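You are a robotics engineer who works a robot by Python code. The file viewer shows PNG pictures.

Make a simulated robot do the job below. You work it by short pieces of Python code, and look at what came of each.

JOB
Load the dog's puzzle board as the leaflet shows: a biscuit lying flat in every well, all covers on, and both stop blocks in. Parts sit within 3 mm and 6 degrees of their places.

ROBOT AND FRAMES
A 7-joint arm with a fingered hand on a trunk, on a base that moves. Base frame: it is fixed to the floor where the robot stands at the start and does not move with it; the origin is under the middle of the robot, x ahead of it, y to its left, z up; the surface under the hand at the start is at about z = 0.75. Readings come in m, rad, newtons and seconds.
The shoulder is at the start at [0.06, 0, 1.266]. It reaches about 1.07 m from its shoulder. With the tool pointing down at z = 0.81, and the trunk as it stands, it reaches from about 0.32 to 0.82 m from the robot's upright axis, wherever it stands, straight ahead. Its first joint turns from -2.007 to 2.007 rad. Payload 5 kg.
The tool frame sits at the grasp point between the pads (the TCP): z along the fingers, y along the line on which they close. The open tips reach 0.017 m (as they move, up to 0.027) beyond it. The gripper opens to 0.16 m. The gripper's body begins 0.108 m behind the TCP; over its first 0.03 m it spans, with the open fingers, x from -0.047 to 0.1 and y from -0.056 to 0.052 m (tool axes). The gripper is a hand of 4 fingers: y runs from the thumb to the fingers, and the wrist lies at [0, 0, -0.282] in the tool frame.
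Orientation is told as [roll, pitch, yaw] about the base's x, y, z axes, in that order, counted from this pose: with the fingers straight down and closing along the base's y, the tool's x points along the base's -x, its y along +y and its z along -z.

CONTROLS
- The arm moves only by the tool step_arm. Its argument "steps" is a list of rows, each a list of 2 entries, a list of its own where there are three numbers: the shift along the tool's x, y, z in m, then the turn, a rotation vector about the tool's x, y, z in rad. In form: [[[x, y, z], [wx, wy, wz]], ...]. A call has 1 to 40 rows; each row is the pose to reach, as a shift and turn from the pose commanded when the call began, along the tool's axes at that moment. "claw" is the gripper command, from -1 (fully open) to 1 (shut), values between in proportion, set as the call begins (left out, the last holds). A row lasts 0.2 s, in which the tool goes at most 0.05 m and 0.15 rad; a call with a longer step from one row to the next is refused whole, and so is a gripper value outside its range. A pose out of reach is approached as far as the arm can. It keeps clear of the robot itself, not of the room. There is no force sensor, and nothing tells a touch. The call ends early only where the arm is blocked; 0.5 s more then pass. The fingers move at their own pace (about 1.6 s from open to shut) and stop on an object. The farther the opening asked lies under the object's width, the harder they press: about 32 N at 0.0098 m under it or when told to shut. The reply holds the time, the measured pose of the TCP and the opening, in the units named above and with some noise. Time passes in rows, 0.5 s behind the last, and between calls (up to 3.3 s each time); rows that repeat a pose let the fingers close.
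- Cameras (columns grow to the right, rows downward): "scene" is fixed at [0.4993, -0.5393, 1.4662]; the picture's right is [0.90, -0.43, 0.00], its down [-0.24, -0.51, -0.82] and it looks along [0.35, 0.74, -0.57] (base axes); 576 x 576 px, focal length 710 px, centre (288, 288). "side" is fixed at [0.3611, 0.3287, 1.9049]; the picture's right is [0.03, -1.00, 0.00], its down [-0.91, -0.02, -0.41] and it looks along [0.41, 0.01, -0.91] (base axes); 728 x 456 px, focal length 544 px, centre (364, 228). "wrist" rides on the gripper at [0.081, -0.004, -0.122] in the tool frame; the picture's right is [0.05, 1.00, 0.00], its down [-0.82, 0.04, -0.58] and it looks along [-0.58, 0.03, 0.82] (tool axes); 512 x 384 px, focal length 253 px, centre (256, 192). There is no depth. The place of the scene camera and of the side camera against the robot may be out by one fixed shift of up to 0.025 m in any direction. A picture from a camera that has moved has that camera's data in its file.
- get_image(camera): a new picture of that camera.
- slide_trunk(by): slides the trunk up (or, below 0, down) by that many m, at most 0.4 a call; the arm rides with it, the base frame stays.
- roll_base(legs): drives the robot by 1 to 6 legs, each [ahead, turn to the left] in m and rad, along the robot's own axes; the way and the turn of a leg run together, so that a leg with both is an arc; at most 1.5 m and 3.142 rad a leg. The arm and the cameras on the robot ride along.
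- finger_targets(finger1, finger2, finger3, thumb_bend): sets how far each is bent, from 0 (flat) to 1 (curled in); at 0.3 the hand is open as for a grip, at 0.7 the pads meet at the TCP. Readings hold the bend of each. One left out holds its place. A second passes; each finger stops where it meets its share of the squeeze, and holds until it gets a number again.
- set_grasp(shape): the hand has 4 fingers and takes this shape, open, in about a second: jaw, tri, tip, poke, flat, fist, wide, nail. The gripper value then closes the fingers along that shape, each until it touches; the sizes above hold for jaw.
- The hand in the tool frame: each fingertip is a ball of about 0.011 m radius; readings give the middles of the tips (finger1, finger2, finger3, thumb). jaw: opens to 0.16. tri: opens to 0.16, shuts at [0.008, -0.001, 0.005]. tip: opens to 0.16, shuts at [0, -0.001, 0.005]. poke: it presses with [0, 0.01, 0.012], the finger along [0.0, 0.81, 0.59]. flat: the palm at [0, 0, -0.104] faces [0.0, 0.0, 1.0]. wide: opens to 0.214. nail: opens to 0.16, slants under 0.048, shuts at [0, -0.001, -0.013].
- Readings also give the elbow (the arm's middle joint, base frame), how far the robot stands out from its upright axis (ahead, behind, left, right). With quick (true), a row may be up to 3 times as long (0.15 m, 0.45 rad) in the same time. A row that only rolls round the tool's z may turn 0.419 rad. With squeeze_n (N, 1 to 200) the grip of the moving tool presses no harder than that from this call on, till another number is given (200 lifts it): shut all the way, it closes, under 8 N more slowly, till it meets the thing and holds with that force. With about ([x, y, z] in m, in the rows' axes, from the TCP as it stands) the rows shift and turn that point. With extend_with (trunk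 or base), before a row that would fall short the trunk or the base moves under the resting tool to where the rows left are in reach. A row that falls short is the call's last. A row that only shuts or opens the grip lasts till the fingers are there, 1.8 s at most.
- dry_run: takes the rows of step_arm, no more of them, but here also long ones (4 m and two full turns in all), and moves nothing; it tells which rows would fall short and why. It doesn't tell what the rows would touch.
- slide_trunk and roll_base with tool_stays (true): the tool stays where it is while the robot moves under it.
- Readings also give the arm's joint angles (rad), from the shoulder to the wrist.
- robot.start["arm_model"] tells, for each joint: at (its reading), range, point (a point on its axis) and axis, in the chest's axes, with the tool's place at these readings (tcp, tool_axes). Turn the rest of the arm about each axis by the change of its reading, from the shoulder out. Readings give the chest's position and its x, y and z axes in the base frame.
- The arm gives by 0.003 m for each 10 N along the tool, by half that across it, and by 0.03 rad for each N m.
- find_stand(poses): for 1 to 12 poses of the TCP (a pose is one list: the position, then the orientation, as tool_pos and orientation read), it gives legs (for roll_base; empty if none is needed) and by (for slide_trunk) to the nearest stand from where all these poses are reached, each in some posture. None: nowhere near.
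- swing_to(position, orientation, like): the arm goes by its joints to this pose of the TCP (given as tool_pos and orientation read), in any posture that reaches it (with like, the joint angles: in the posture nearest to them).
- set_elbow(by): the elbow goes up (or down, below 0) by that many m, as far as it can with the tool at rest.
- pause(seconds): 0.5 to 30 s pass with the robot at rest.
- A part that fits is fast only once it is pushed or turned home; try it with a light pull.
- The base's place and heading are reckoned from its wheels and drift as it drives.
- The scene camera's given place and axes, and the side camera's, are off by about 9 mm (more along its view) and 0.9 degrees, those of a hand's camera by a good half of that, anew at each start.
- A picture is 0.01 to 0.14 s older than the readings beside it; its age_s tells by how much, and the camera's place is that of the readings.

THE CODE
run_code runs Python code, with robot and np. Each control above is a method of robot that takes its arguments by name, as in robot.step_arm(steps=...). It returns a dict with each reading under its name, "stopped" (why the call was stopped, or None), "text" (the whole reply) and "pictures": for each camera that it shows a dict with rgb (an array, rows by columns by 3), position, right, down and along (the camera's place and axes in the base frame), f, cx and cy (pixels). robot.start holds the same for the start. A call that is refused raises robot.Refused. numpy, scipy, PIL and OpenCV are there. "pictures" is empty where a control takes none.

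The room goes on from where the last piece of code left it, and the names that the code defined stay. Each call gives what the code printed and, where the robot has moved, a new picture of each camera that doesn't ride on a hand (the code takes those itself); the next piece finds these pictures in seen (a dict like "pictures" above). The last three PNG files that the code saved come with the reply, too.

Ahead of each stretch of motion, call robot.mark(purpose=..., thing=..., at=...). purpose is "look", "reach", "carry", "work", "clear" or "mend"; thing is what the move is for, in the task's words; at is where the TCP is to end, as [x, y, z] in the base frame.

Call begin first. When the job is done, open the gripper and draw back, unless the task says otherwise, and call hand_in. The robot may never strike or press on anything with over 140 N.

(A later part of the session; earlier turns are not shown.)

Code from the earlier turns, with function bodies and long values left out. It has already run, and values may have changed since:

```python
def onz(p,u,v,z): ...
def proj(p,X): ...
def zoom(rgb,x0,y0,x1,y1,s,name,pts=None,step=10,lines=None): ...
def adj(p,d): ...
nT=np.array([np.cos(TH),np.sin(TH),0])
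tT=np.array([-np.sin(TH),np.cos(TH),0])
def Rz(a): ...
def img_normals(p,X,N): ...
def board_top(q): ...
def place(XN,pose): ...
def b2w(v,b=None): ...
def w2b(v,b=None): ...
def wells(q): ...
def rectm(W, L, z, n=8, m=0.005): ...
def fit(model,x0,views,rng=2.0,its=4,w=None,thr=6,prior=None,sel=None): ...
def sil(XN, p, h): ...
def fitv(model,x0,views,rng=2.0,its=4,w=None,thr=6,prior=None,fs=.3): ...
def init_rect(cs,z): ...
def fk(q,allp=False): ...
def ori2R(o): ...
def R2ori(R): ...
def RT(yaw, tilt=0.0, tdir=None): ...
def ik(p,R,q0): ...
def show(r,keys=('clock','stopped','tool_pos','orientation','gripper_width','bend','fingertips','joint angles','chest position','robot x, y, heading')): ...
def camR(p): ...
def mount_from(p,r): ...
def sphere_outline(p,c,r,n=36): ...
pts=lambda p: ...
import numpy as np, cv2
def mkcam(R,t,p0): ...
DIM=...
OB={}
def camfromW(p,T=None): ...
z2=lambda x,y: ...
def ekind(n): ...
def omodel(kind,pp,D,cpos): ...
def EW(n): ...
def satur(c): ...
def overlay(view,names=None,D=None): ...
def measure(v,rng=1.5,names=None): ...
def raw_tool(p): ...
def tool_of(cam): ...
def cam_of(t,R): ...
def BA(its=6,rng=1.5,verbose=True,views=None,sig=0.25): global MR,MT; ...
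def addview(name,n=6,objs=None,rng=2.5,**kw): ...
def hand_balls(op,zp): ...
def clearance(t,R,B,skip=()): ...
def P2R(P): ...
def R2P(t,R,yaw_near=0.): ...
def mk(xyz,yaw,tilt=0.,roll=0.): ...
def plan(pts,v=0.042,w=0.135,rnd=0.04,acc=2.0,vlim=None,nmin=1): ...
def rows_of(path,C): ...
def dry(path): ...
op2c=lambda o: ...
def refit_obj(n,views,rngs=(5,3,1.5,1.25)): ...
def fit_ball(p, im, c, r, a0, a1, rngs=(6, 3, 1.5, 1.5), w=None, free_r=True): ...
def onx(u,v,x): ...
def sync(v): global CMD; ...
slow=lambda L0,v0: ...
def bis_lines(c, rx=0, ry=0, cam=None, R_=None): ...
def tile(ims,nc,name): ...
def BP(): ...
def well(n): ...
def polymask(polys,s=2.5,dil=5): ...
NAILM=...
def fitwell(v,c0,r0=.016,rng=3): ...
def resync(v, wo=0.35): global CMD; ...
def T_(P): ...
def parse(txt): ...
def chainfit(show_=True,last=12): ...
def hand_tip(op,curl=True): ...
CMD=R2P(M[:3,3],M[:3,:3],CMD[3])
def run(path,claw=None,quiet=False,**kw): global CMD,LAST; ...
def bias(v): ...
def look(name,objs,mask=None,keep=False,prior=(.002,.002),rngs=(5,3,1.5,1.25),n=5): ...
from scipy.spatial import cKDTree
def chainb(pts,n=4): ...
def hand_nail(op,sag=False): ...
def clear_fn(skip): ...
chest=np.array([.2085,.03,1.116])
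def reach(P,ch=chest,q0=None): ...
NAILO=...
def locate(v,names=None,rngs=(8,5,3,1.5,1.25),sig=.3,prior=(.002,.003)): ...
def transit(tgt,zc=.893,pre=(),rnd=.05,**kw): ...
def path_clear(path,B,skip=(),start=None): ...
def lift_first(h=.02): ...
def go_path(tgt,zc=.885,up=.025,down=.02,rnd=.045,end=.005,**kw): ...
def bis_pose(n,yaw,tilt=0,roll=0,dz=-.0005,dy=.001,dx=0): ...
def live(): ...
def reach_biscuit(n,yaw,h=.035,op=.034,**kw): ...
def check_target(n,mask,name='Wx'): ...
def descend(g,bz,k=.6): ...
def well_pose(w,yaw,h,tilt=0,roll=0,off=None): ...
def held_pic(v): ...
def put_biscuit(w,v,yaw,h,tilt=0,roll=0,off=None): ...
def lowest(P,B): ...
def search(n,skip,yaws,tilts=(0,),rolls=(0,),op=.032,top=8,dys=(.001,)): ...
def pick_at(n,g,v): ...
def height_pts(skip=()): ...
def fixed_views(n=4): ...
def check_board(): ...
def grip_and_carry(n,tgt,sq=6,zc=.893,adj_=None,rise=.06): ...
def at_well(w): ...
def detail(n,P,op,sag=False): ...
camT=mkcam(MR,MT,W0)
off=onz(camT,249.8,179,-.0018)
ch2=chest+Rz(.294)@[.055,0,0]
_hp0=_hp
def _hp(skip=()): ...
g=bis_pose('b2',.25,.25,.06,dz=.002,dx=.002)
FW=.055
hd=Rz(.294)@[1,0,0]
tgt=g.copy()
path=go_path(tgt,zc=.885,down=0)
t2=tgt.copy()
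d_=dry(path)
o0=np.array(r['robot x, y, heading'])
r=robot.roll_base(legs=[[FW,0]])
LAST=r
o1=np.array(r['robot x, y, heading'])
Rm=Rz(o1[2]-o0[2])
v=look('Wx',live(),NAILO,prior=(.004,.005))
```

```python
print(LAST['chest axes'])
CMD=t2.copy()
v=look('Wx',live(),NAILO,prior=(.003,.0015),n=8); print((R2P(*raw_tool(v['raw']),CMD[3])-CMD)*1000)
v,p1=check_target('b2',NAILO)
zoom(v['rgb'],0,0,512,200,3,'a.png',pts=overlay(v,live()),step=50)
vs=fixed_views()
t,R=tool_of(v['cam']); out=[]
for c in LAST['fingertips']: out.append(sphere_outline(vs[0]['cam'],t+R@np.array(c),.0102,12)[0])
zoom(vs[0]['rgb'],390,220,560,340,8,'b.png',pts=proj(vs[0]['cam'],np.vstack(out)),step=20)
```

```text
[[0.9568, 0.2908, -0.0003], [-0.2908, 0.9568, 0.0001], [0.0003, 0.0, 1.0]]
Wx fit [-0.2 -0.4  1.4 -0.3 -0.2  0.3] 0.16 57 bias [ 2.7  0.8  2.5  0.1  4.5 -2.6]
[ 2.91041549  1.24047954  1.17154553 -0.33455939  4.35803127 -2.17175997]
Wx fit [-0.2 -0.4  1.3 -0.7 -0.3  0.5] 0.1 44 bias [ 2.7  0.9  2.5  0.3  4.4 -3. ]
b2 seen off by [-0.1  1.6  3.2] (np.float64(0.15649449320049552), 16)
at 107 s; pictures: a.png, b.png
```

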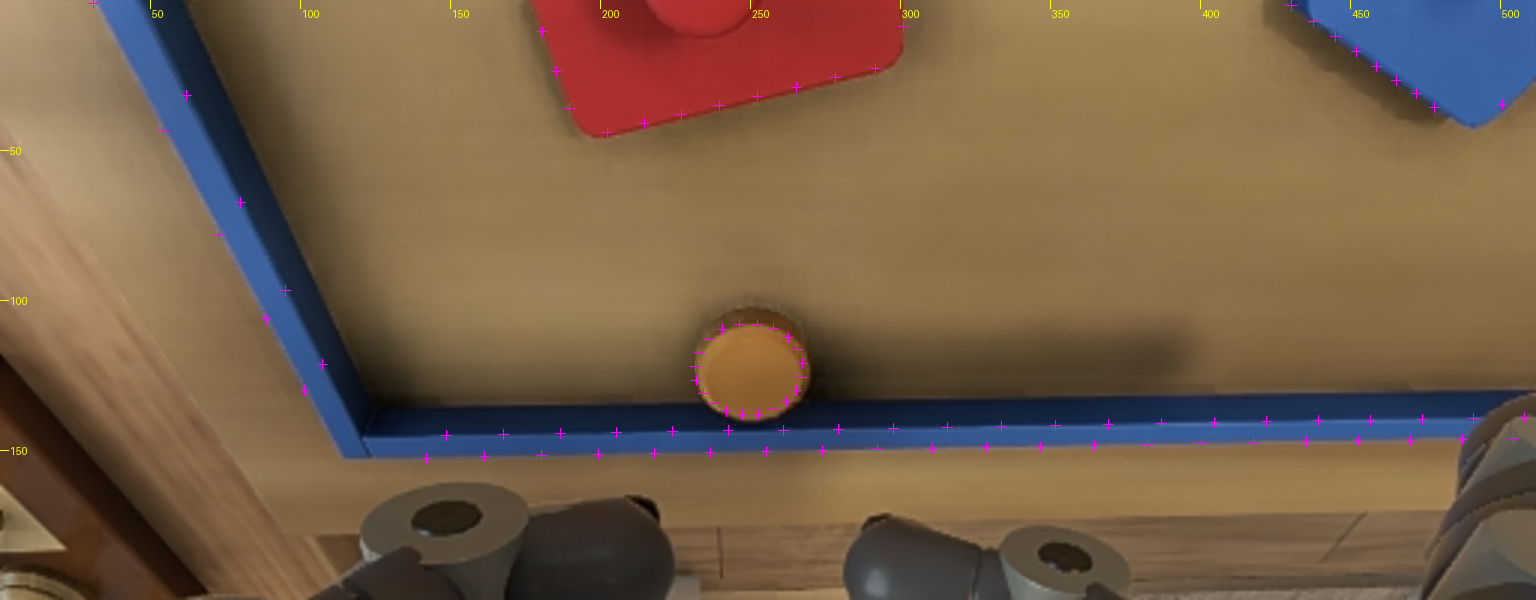

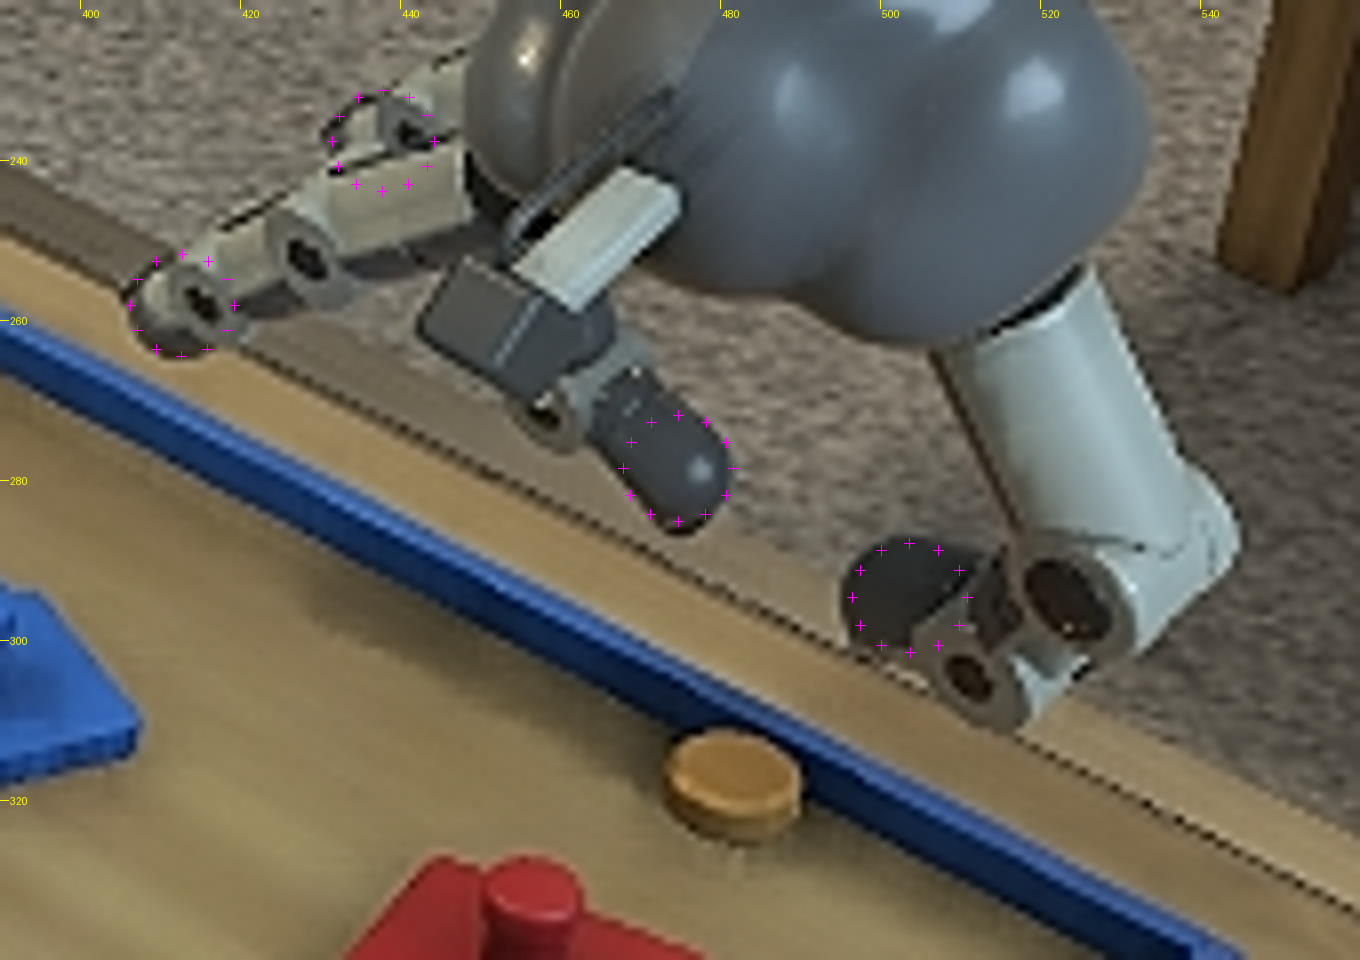

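```python
OB['b2']['p'][:2]+=[.0002,.0008]
CMD[:3]+=[.0015,.0005,0]
g=bis_pose('b2',.25,.25,.06,dz=.001,dx=.003); print(detail('b2',g,.030)); print(dry([g]).split('\n')[0])
robot.mark(purpose='reach',thing='biscuit',at=g[:3].tolist())
v,e=pick_at('b2',g,v); print(LAST['fingertips'],LAST['joint angles'])
zoom(v['rgb'],0,0,512,384,2.5,'a.png',pts=overlay(v,live()),step=50)
```

```text
[('tray', np.float64(3.0), [0.0, 25.0, -12.0])]
every row is in reach
t 108.4 rows 5 err [-0.   0.1  1.1 -2.   2.   0. ] open 0.0299 tips [0.0002, 0.0252, -0.0118] [-0.0002, -0.0282, -0.014] bend [0.02, 0.68, 0.01, 0.53] 
Wx fit [ 0.1 -0.2  1.4 -0.3 -0.3 -0.5] 0.11 36 bias [ 0.3  0.   2.   0.4  3.5 -2.4]
biscuit in tool [ 0.0028 -0.001   0.0007]
[[0.0295, 0.1249, -0.0149], [0.0002, 0.0252, -0.0118], [-0.0307, 0.1248, -0.0154], [-0.0002, -0.0282, -0.014]] [0.276, 1.353, -0.002, 0.578, -0.173, 1.152, -2.187]
at 108 s; pictures: scene, side, a.png
```

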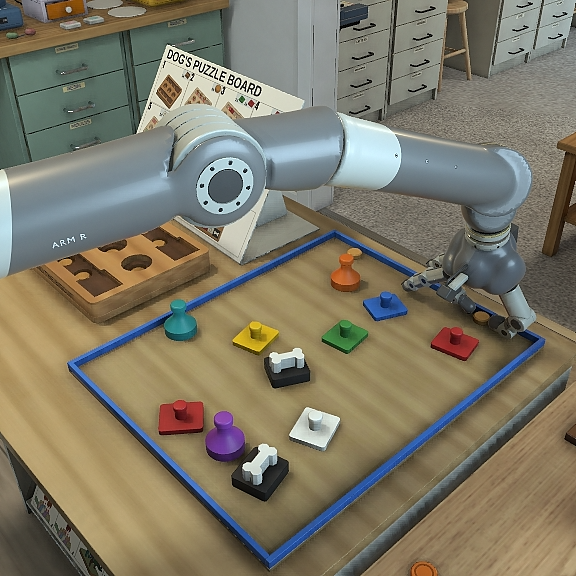

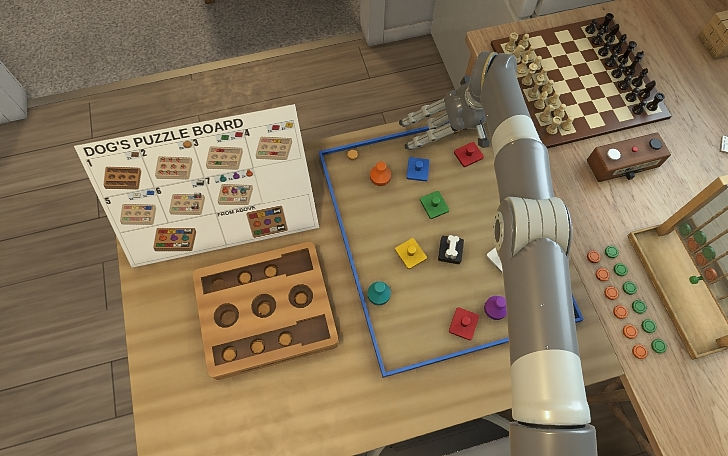

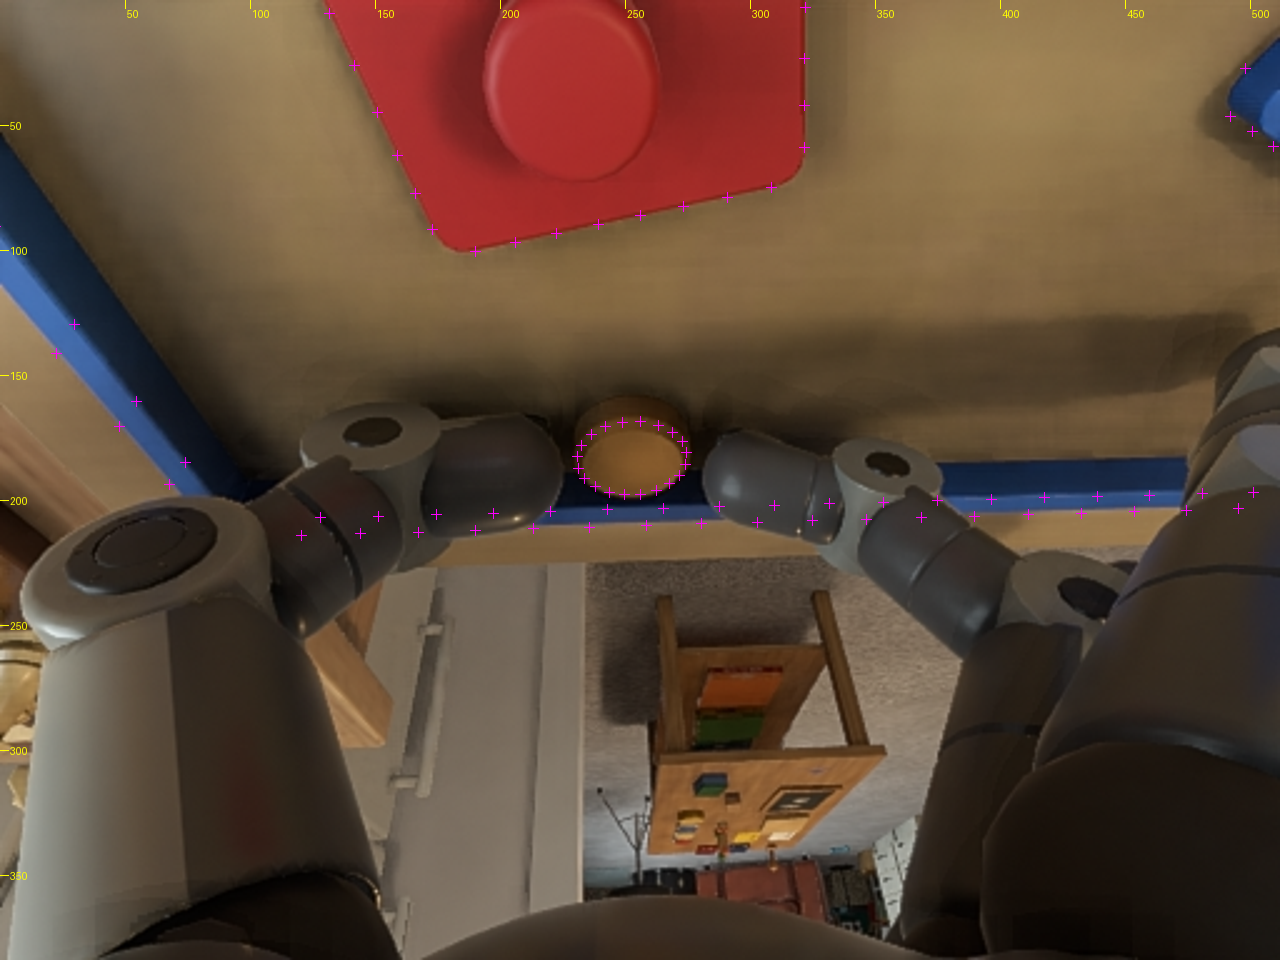

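```python
s=CMD.copy(); tgt=s+np.r_[-hd*.012+[0,0,.06],0,0,0]
robot.mark(purpose='carry',thing='biscuit',at=tgt[:3].tolist())
path=np.array([s+np.r_[-hd*x_+[0,0,z_],0,0,0] for x_,z_ in((0,0),(0,.004),(0,.011),(.001,.02),(.004,.035),(.009,.052),(.012,.06))])
r=run(path,claw=1,squeeze_n=6)
v=look('Wx',['tray','redF','blue'],NAILM); held_pic(v).save('a.png')
```

```text
t 110.7 rows 7 err [ 1.9  0.5  0.8 -2.   2.   0. ] open 0.0177 tips [-0.0007, 0.0184, -0.0122] [-0.0001, -0.0233, -0.0145] bend [0.23, 0.71, 0.24, 0.55] 
Wx fit [ 0.3  0.2  0.4  0.4 -0.4 -0.6] 0.15 52 bias [ 1.1  0.5  2.2  0.7  3.9 -0.8]
at 111 s; pictures: scene, side, a.png
```

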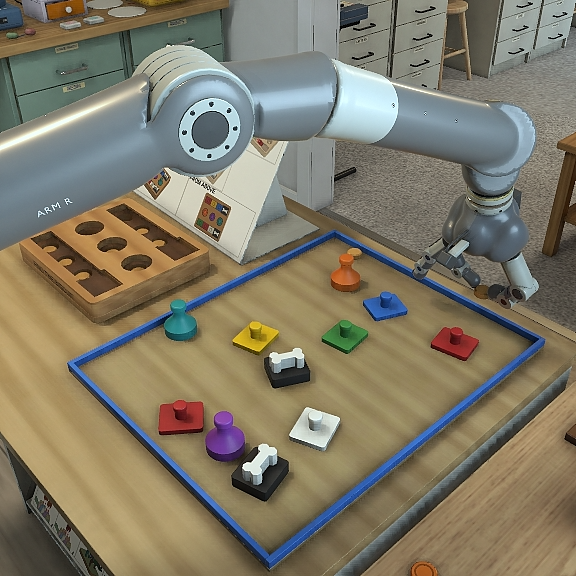

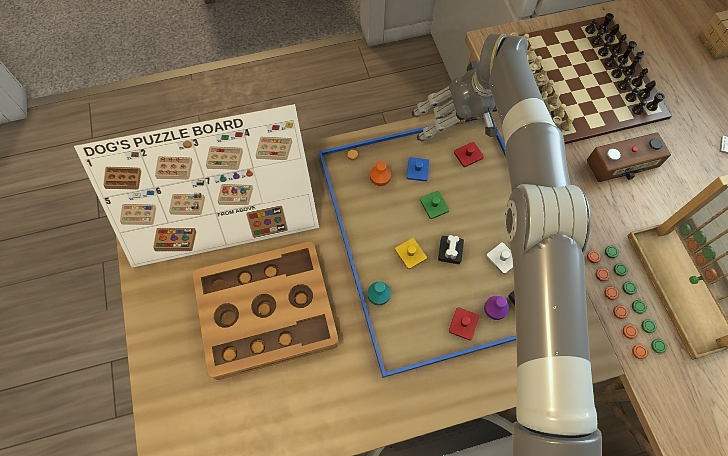

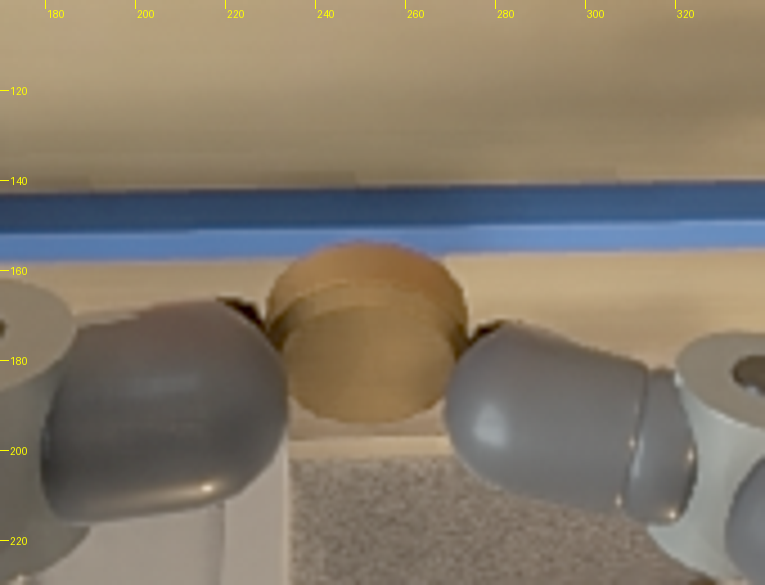

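```python
OB['b2']['gone']=True
off=onz(camT,251.5,173.8,-.002); print(off); off2=off.copy()
def ab(a,b,z): return nT*a+tT*b+[0,0,z]
tgt=well_pose('m0',.29,.025,.25,0,off2)
p1_=mk(ab(1.06,-.185,.895),.26,.25,.05); p2_=mk(ab(.86,.06,.90),.28,.25,.02); p3_=tgt.copy(); p3_[2]=.89; p3_[:3]-=tT*.04; b0=tgt.copy(); b0[2]+=.015
path=plan([CMD,p1_,p2_,p3_,b0,tgt],rnd=.09,vlim=slow(.003,.005))
SAG=[(np.array([x,.097,.004]),.011) for x in(-.03,.03)]
print(len(path),path_clear(path[:-3],hand_nail(.018)+SAG),dry(path).split('\n')[0])
robot.mark(purpose='carry',thing='biscuit',at=tgt[:3].tolist())
r=run(path)
v=at_well('m0'); t,R=tool_of(v['cam']); print((w2b(t+R@off2,BP())-well('m0'))*1000)
```

```text
[ 0.00362552 -0.00145081 -0.002     ]
20 (0.0376, 'blue', 1) every row is in reach
t 115.1 rows 20 err [-1.3  1.4 -0.5 -4.   7.   2. ] open 0.0167 tips [-0.0007, 0.0184, -0.0122] [-0.0001, -0.0233, -0.0145] bend [0.26, 0.71, 0.26, 0.56] 
Wy fit [ 1.5 -0.2  0.3 -0.8 -1.7  1.2] 0.14 135 bias [-0.2  0.5  1.2 -0.1  8.4 -1.8]
biscuit vs well [ 3.7 -0.2 25.1] [0.0297, 0.0961, 0.0034] [-0.0308, 0.0968, 0.0041]
[-0.03476331  0.53470315 26.15720784]
at 115 s; pictures: scene, side, a.png, b.png
```

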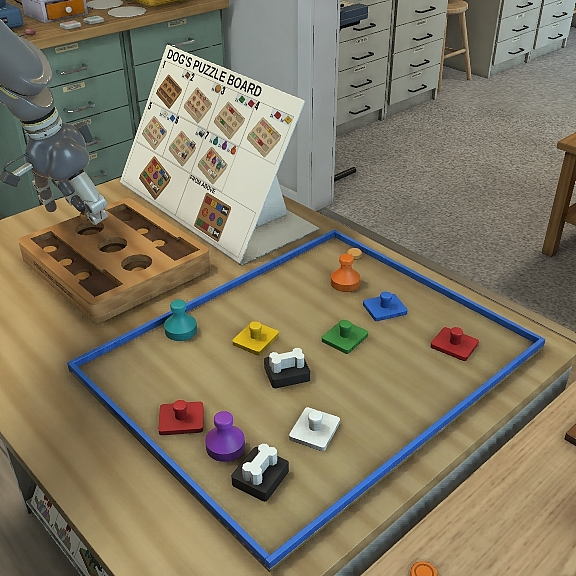

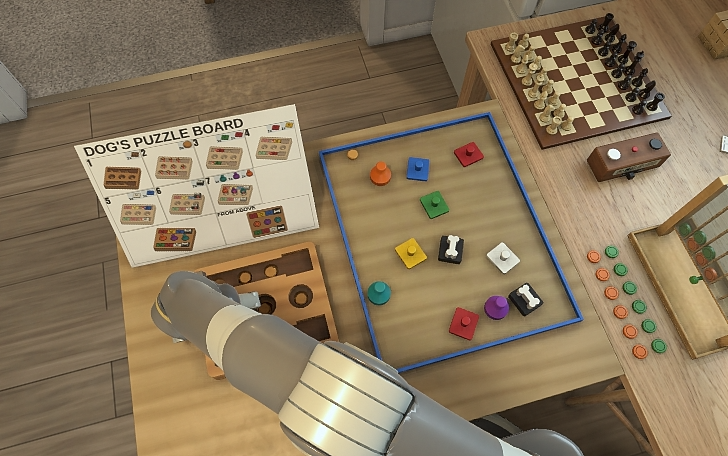

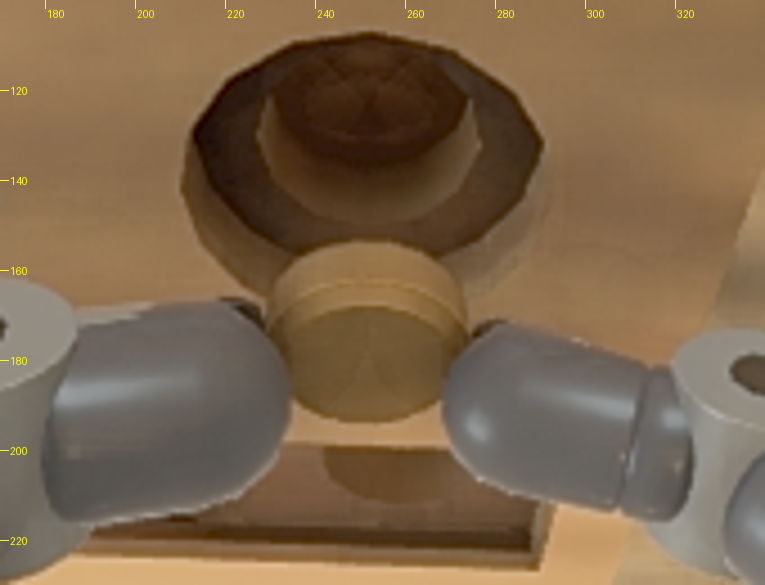

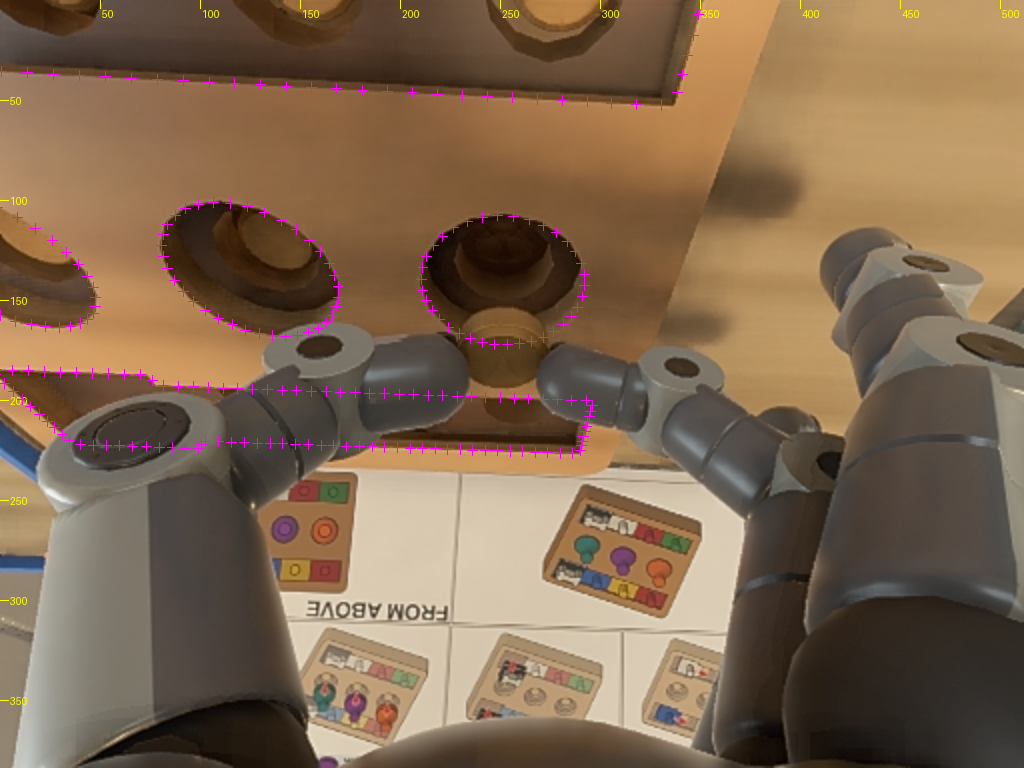

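```python
v=put_biscuit('m0',v,.29,.005,.25,0,off=off2)
g=bis_pose('b1',.13,.14,.05,dz=.0006,dx=.0017); print(detail('b1',g,.03))
tgt=g.copy(); tgt[2]+=.04
a0=CMD.copy(); a0[2]+=.03; p1_=CMD.copy(); p1_[2]=.885; p1_[:3]-=tT*.04; p2_=mk(ab(.88,.0,.89),.15,.18,.03); p3_=mk(ab(1.085,-.015,.885),.12,.14,.05); p4_=tgt.copy(); p4_[2]+=.02; p4_[:3]-=tT*.012
path=plan([CMD,a0,p1_,p2_,p3_,p4_,tgt],rnd=.08,vlim=slow(.003,.005))
print(len(path),path_clear(path[2:],hand_nail(.03),start=path[1]),dry(path).split('\n')[0])
f=clear_fn(()); Pn,Ln=height_pts(); tr=cKDTree(Pn[Ln=='leaflet']); B=hand_nail(.03)+[(np.array([0,0,z_]),.065) for z_ in(-.14,-.2,-.28)]
print([int((tr.query(np.array([b[0] for b in B])@P2R(P).T+P[:3])[0]-np.array([b[1] for b in B])).min()*1000) for P in np.vstack([path,g])])
```

```text
t 116.2 rows 3 err [ 0.7  1.7  0.3 -4.   7.   4. ] open 0.0167 tips [-0.0007, 0.0184, -0.0122] [-0.0008, -0.0225, -0.0126] bend [0.15, 0.71, 0.15, 0.56] 
Wy fit [ 0.1 -0.8 -0.4  0.8 -0.1 -0.1] 0.13 126 bias [ 1.1  0.8  1.4 -0.2  9.3 -0.6]
biscuit vs well [ 1.3 -0.   5.7]
t 117.7 rows 1 err [ 0.8  1.6  0.5 -4.   7.   4. ] open 0.0338 tips [0.0006, 0.0281, -0.0114] [0.0, -0.0305, -0.0132] bend [0.04, 0.66, 0.02, 0.52] 
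Wy fit [ 0.2 -0.8 -0.9  0.5 -0.3  0. ] 0.15 135 bias [ 1.3  0.7  1.   0.   9.6 -0.5]
[('tray', np.float64(6.6), [0.0, 25.0, -12.0]), ('leaflet', np.float64(2.9), [30.0, 124.0, -14.0])]
19 (0.0216, 'leaflet', 12) every row is in reach
[141, 155, 154, 147, 138, 129, 120, 110, 102, 91, 71, 47, 29, 29, 23, 43, 52, 50, 42, 2]
at 118 s; pictures: scene, side, a.png
```

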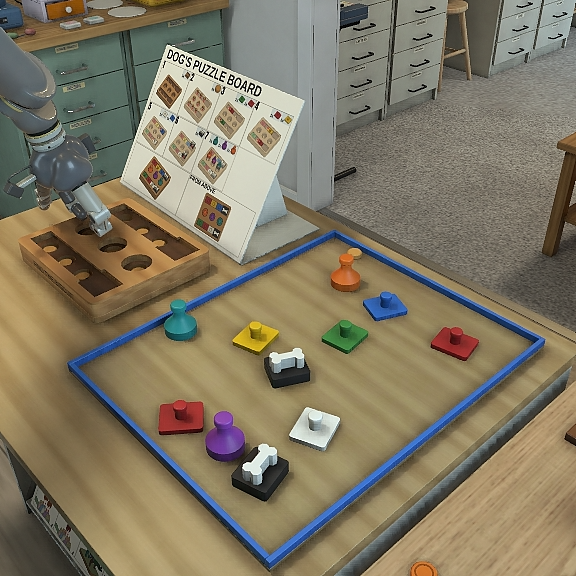

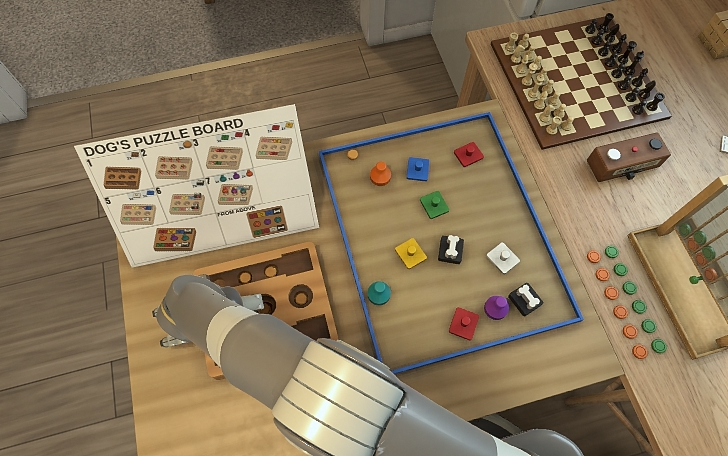

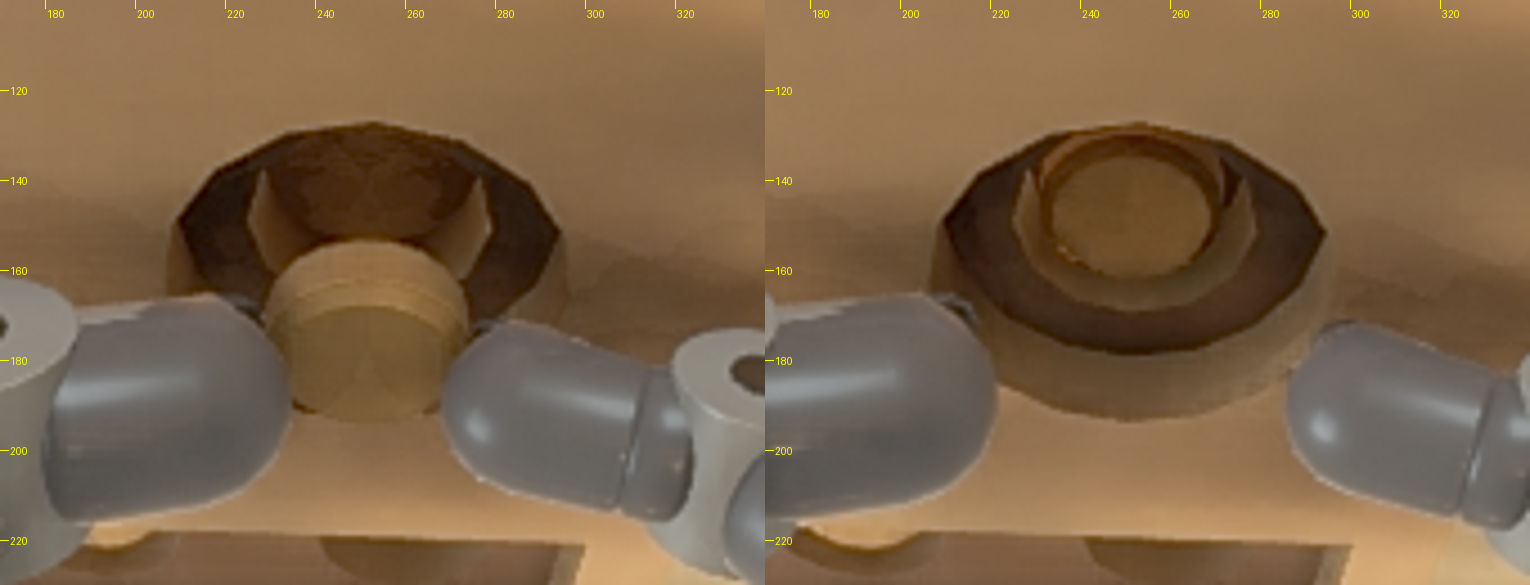

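```python
g=bis_pose('b1',.13,.14,.06,dz=.0007,dx=.0017)
tgt=g.copy(); tgt[2]+=.04
p2_=mk(ab(.88,-.012,.89),.15,.18,.03); p3_=mk(ab(1.09,-.025,.885),.12,.14,.06); p4_=tgt.copy(); p4_[2]+=.02; p4_[:3]-=tT*.012
path=plan([CMD,a0,p1_,p2_,p3_,p4_,tgt],rnd=.08,vlim=slow(.003,.005))
print(len(path),path_clear(path[2:],hand_nail(.03),start=path[1]),dry(path).split('\n')[0])
robot.mark(purpose='reach',thing='biscuit',at=g[:3].tolist())
r=run(path,claw=op2c(.030))
v,p1=check_target('b1',NAILO)
zoom(v['rgb'],0,0,512,384,2.5,'a.png',pts=overlay(v,live()),step=50)
```

```text
19 (0.0321, 'leaflet', 12) every row is in reach
t 121.9 rows 19 err [0.6 3.7 2.5 0.  5.  3. ] open 0.0308 tips [-0.0008, 0.0256, -0.0118] [-0.0002, -0.0276, -0.0149] bend [0.02, 0.68, 0.01, 0.52] 
Wx fit [ 1.6 -0.5  0.4  1.1 -0.8 -0.6] 0.14 46 bias [1.7 2.  2.7 1.5 2.9 1.2]
b1 seen off by [-0.4  0.7  1.7] (np.float64(0.17931010185647903), 17)
at 122 s; pictures: scene, side, a.png
```

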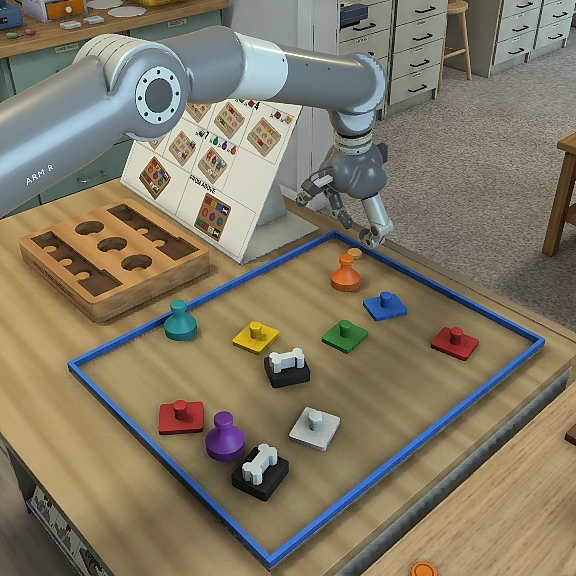

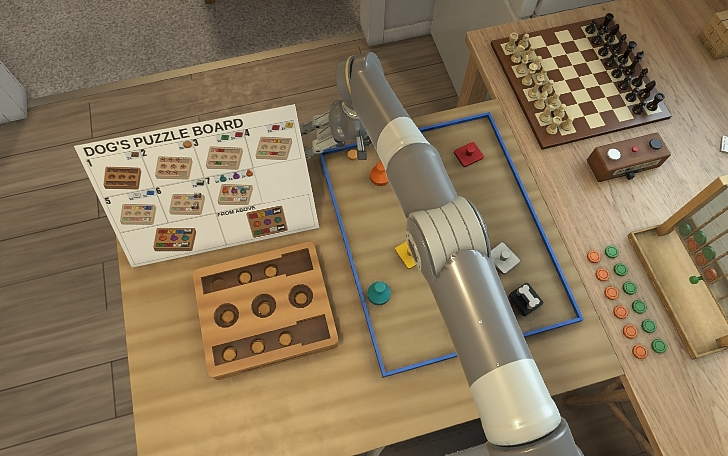

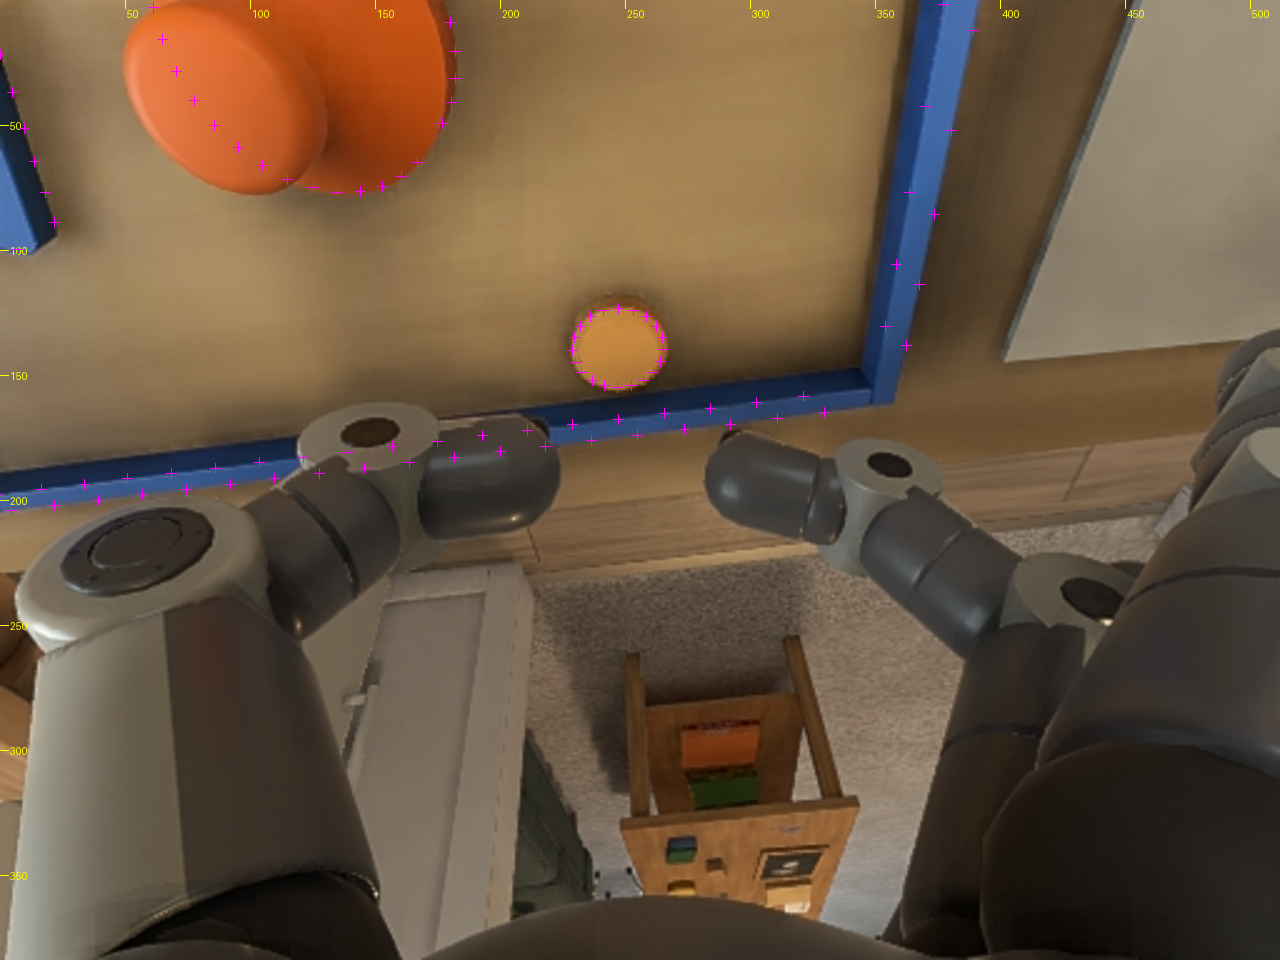

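```python
CMD[:3]+=[.0008,.001,.001]
OB['b1']['p'][:2]+=[-.0002,.0003]
v,e=pick_at('b1',g,v); print(LAST['fingertips'],LAST['joint angles'])
zoom(v['rgb'],0,0,512,384,2.5,'a.png',pts=overlay(v,live()),step=50)
```

```text
t 123.1 rows 4 err [ 1.9 -1.   2.   2.   4.   4. ] open 0.0308 tips [-0.0008, 0.0256, -0.0118] [-0.0002, -0.0276, -0.0149] bend [0.02, 0.68, 0.01, 0.52] 
Wx fit [ 0.3 -0.7 -0.  -0.1 -0.7 -0.7] 0.21 42 bias [ 2.2 -1.1  1.5  1.7  6.2  1.9]
biscuit in tool [0.0034 0.0012 0.0008]
[[0.0301, 0.1241, -0.0151], [-0.0008, 0.0256, -0.0118], [-0.0301, 0.1256, -0.0144], [-0.0002, -0.0276, -0.0149]] [-0.091, 1.299, -0.058, 0.675, -0.229, 1.19, -1.703]
at 123 s; pictures: scene, side, a.png
```

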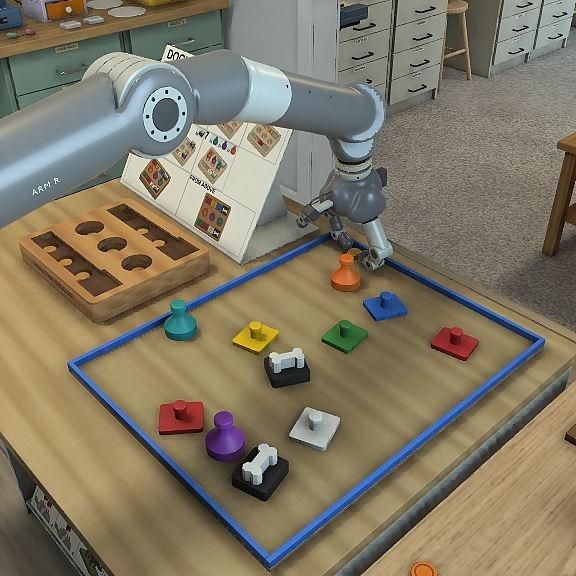

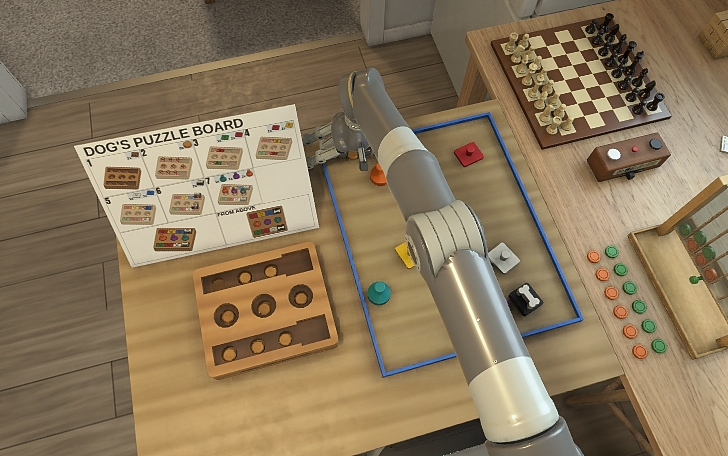

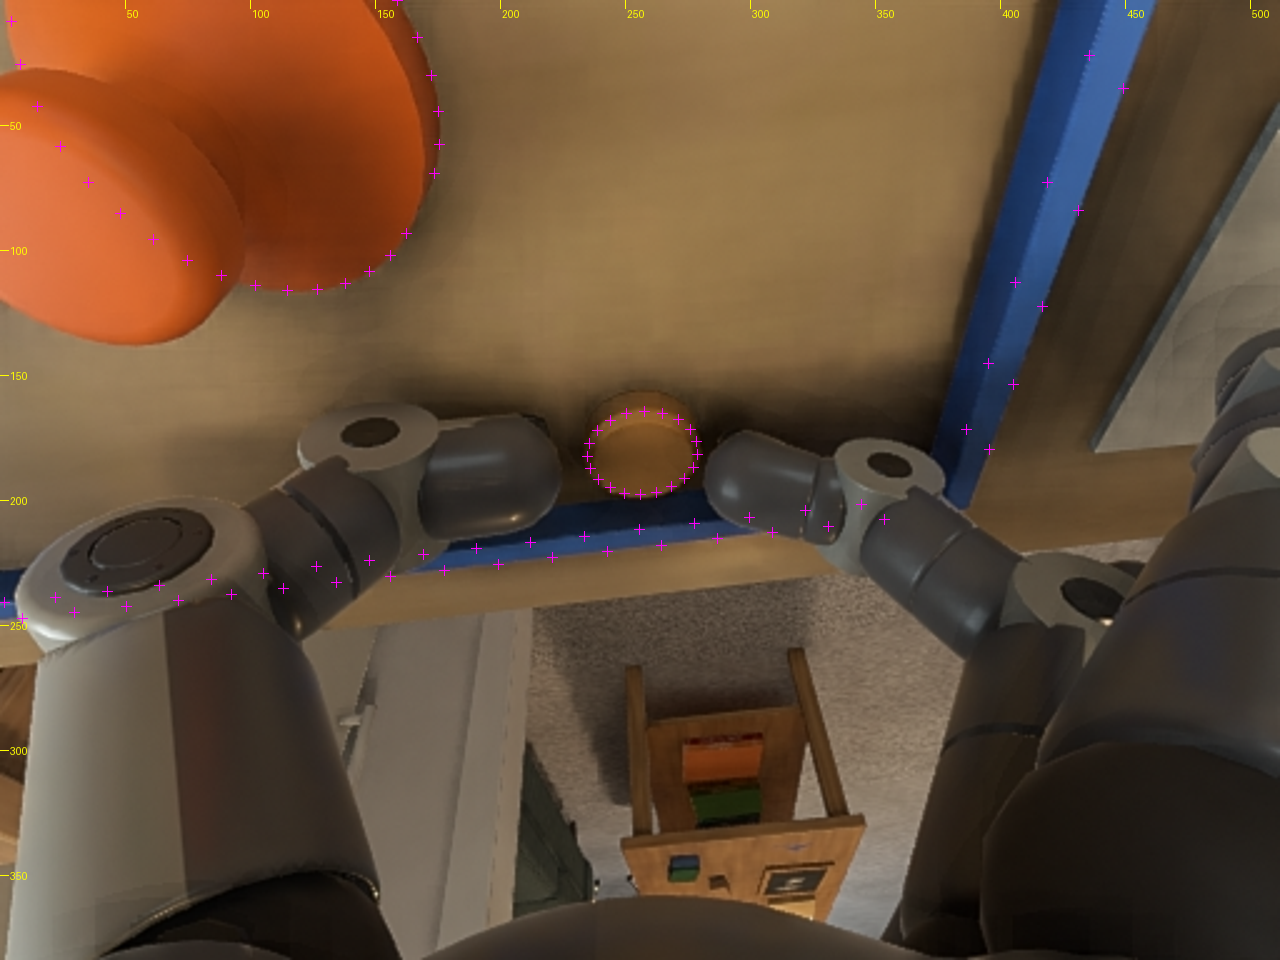

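```python
OB['b1']['gone']=True
s=CMD.copy(); s[:3]+=P2R(CMD)@[.0015,.0015,0]; s[2]=CMD[2]
pre=np.array([s,s,s,s+[0,0,.004,0,0,0]])
off1=np.array([.002,-.0015,-.002]); tgt=well_pose('f0',.29,.025,.14,0,off1)
a0=s.copy(); a0[2]+=.05; p3_=mk(ab(1.095,-.02,.893),.13,.14,.06); p2_=mk(ab(.88,-.0,.897),.2,.14,.03); p1_=tgt.copy(); p1_[2]=.885; p1_[:3]-=tT*.04+nT*.005; b0=tgt.copy(); b0[2]+=.015
pp=plan([pre[-1],a0,p3_,p2_,p1_,b0,tgt],rnd=.07,vlim=lambda P,x,L:.009 if x<.016 else(.005 if L-x<.003 else 1)); path=np.vstack([pre,pp])
c=path_clear(path[7:-3],hand_nail(.018)+SAG,start=path[6]); d_=dry(path); print(len(path),c,d_.split('\n')[0]); assert c[0]>.015 and d_.startswith('every')
robot.mark(purpose='carry',thing='biscuit',at=tgt[:3].tolist())
r=run(path,claw=1,squeeze_n=6)
v=at_well('f0')
```

```text
24 (0.0259, 'leaflet', 2) every row is in reach
t 128.2 rows 24 err [-2.7 -0.9 -0.8 -1.   2.   1. ] open 0.017 tips [0.0001, 0.018, -0.012] [-0.0002, -0.0225, -0.0141] bend [0.27, 0.71, 0.27, 0.55] 
Wy fit [ 0.8 -0.7 -0.5  0.2 -0.3  0.8] 0.17 86 bias [-0.5 -2.   0.1  0.8  1.1 -3.5]
biscuit vs well [ 0.9 -2.5 23.3] [0.0299, 0.0941, 0.0047] [-0.0306, 0.0951, 0.0038]
at 128 s; pictures: scene, side, a.png, b.png
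```

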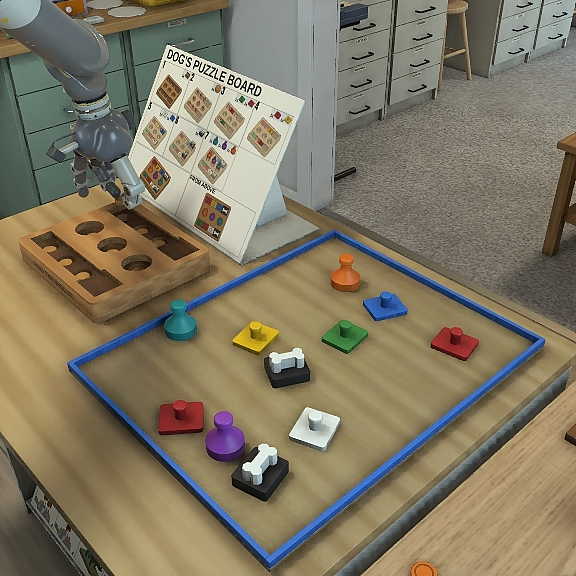

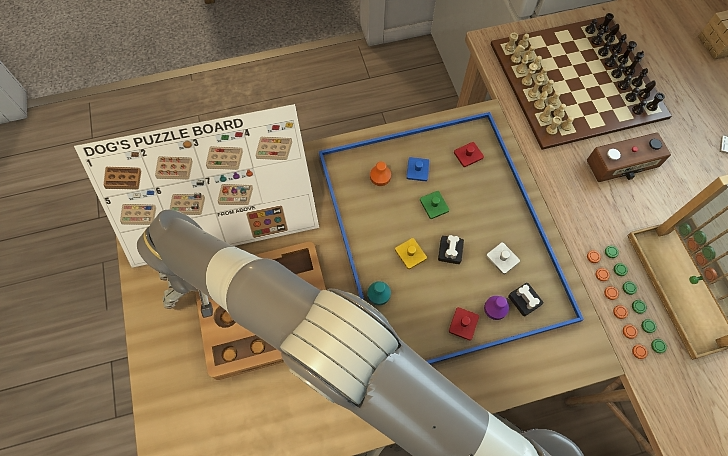

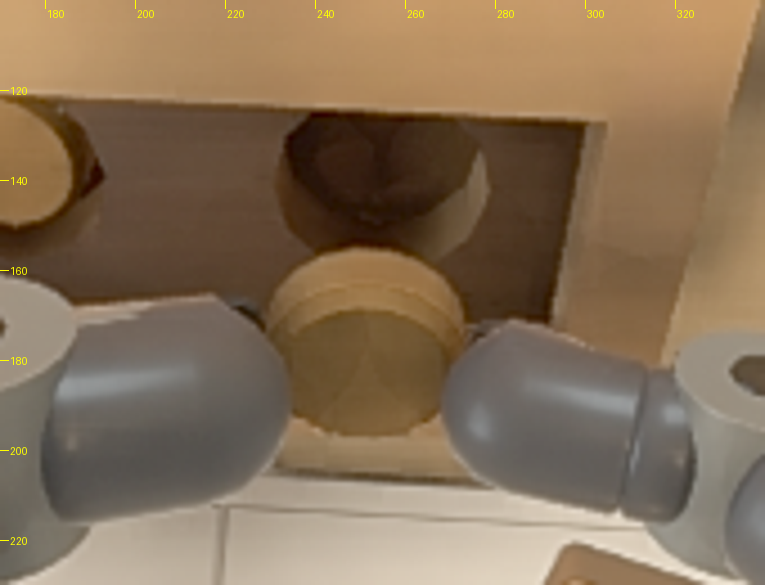

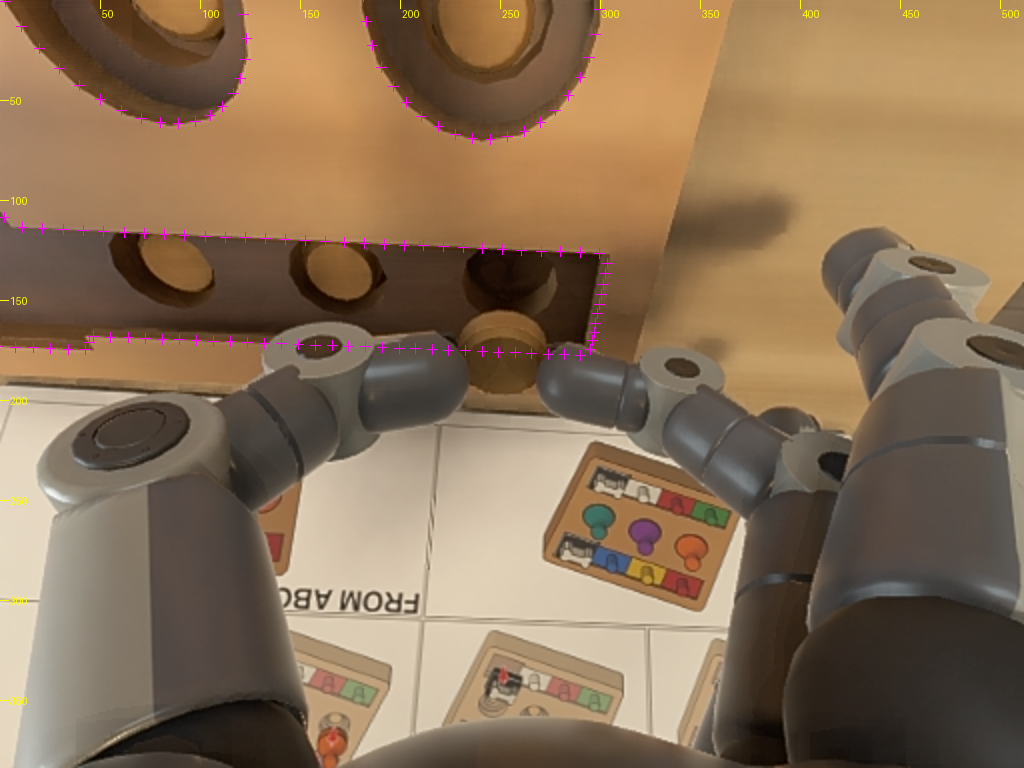

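```python
off=onz(camT,251.3,175.8,-.002); print(off)
CMD[:3]+=[-.0008,-.001,0]   # take back the last trim of my record
v['cam']=adj(v['cam'],np.array([0,.0003,0,0,0,0]))
v=put_biscuit('f0',v,.29,.005,.14,0,off=off)
```

```text
[ 0.00228966 -0.00150975 -0.002     ]
t 129.3 rows 3 err [ 1.8  1.2  0.5 -1.   2.   3. ] open 0.017 tips [0.0001, 0.018, -0.012] [-0.0002, -0.0225, -0.0141] bend [0.27, 0.71, 0.27, 0.55] 
Wy fit [ 0.4 -1.4 -0.1  0.2 -0.4 -0.1] 0.16 73 bias [ 1.9 -0.1  0.3  2.1  1.7 -0.5]
biscuit vs well [ 1.7 -0.   5.3]
t 130.8 rows 1 err [ 1.8  1.4  0.4 -1.   4.   3. ] open 0.0339 tips [0.0003, 0.0268, -0.0113] [-0.0003, -0.0304, -0.0141] bend [0.02, 0.66, 0.02, 0.52] 
Wy fit [ 0.4 -1.3 -0.2  0.1 -0.3 -0.1] 0.16 79 bias [ 1.9  0.1  0.1  2.   1.8 -0.2]
at 131 s; pictures: scene, side, a.png
```

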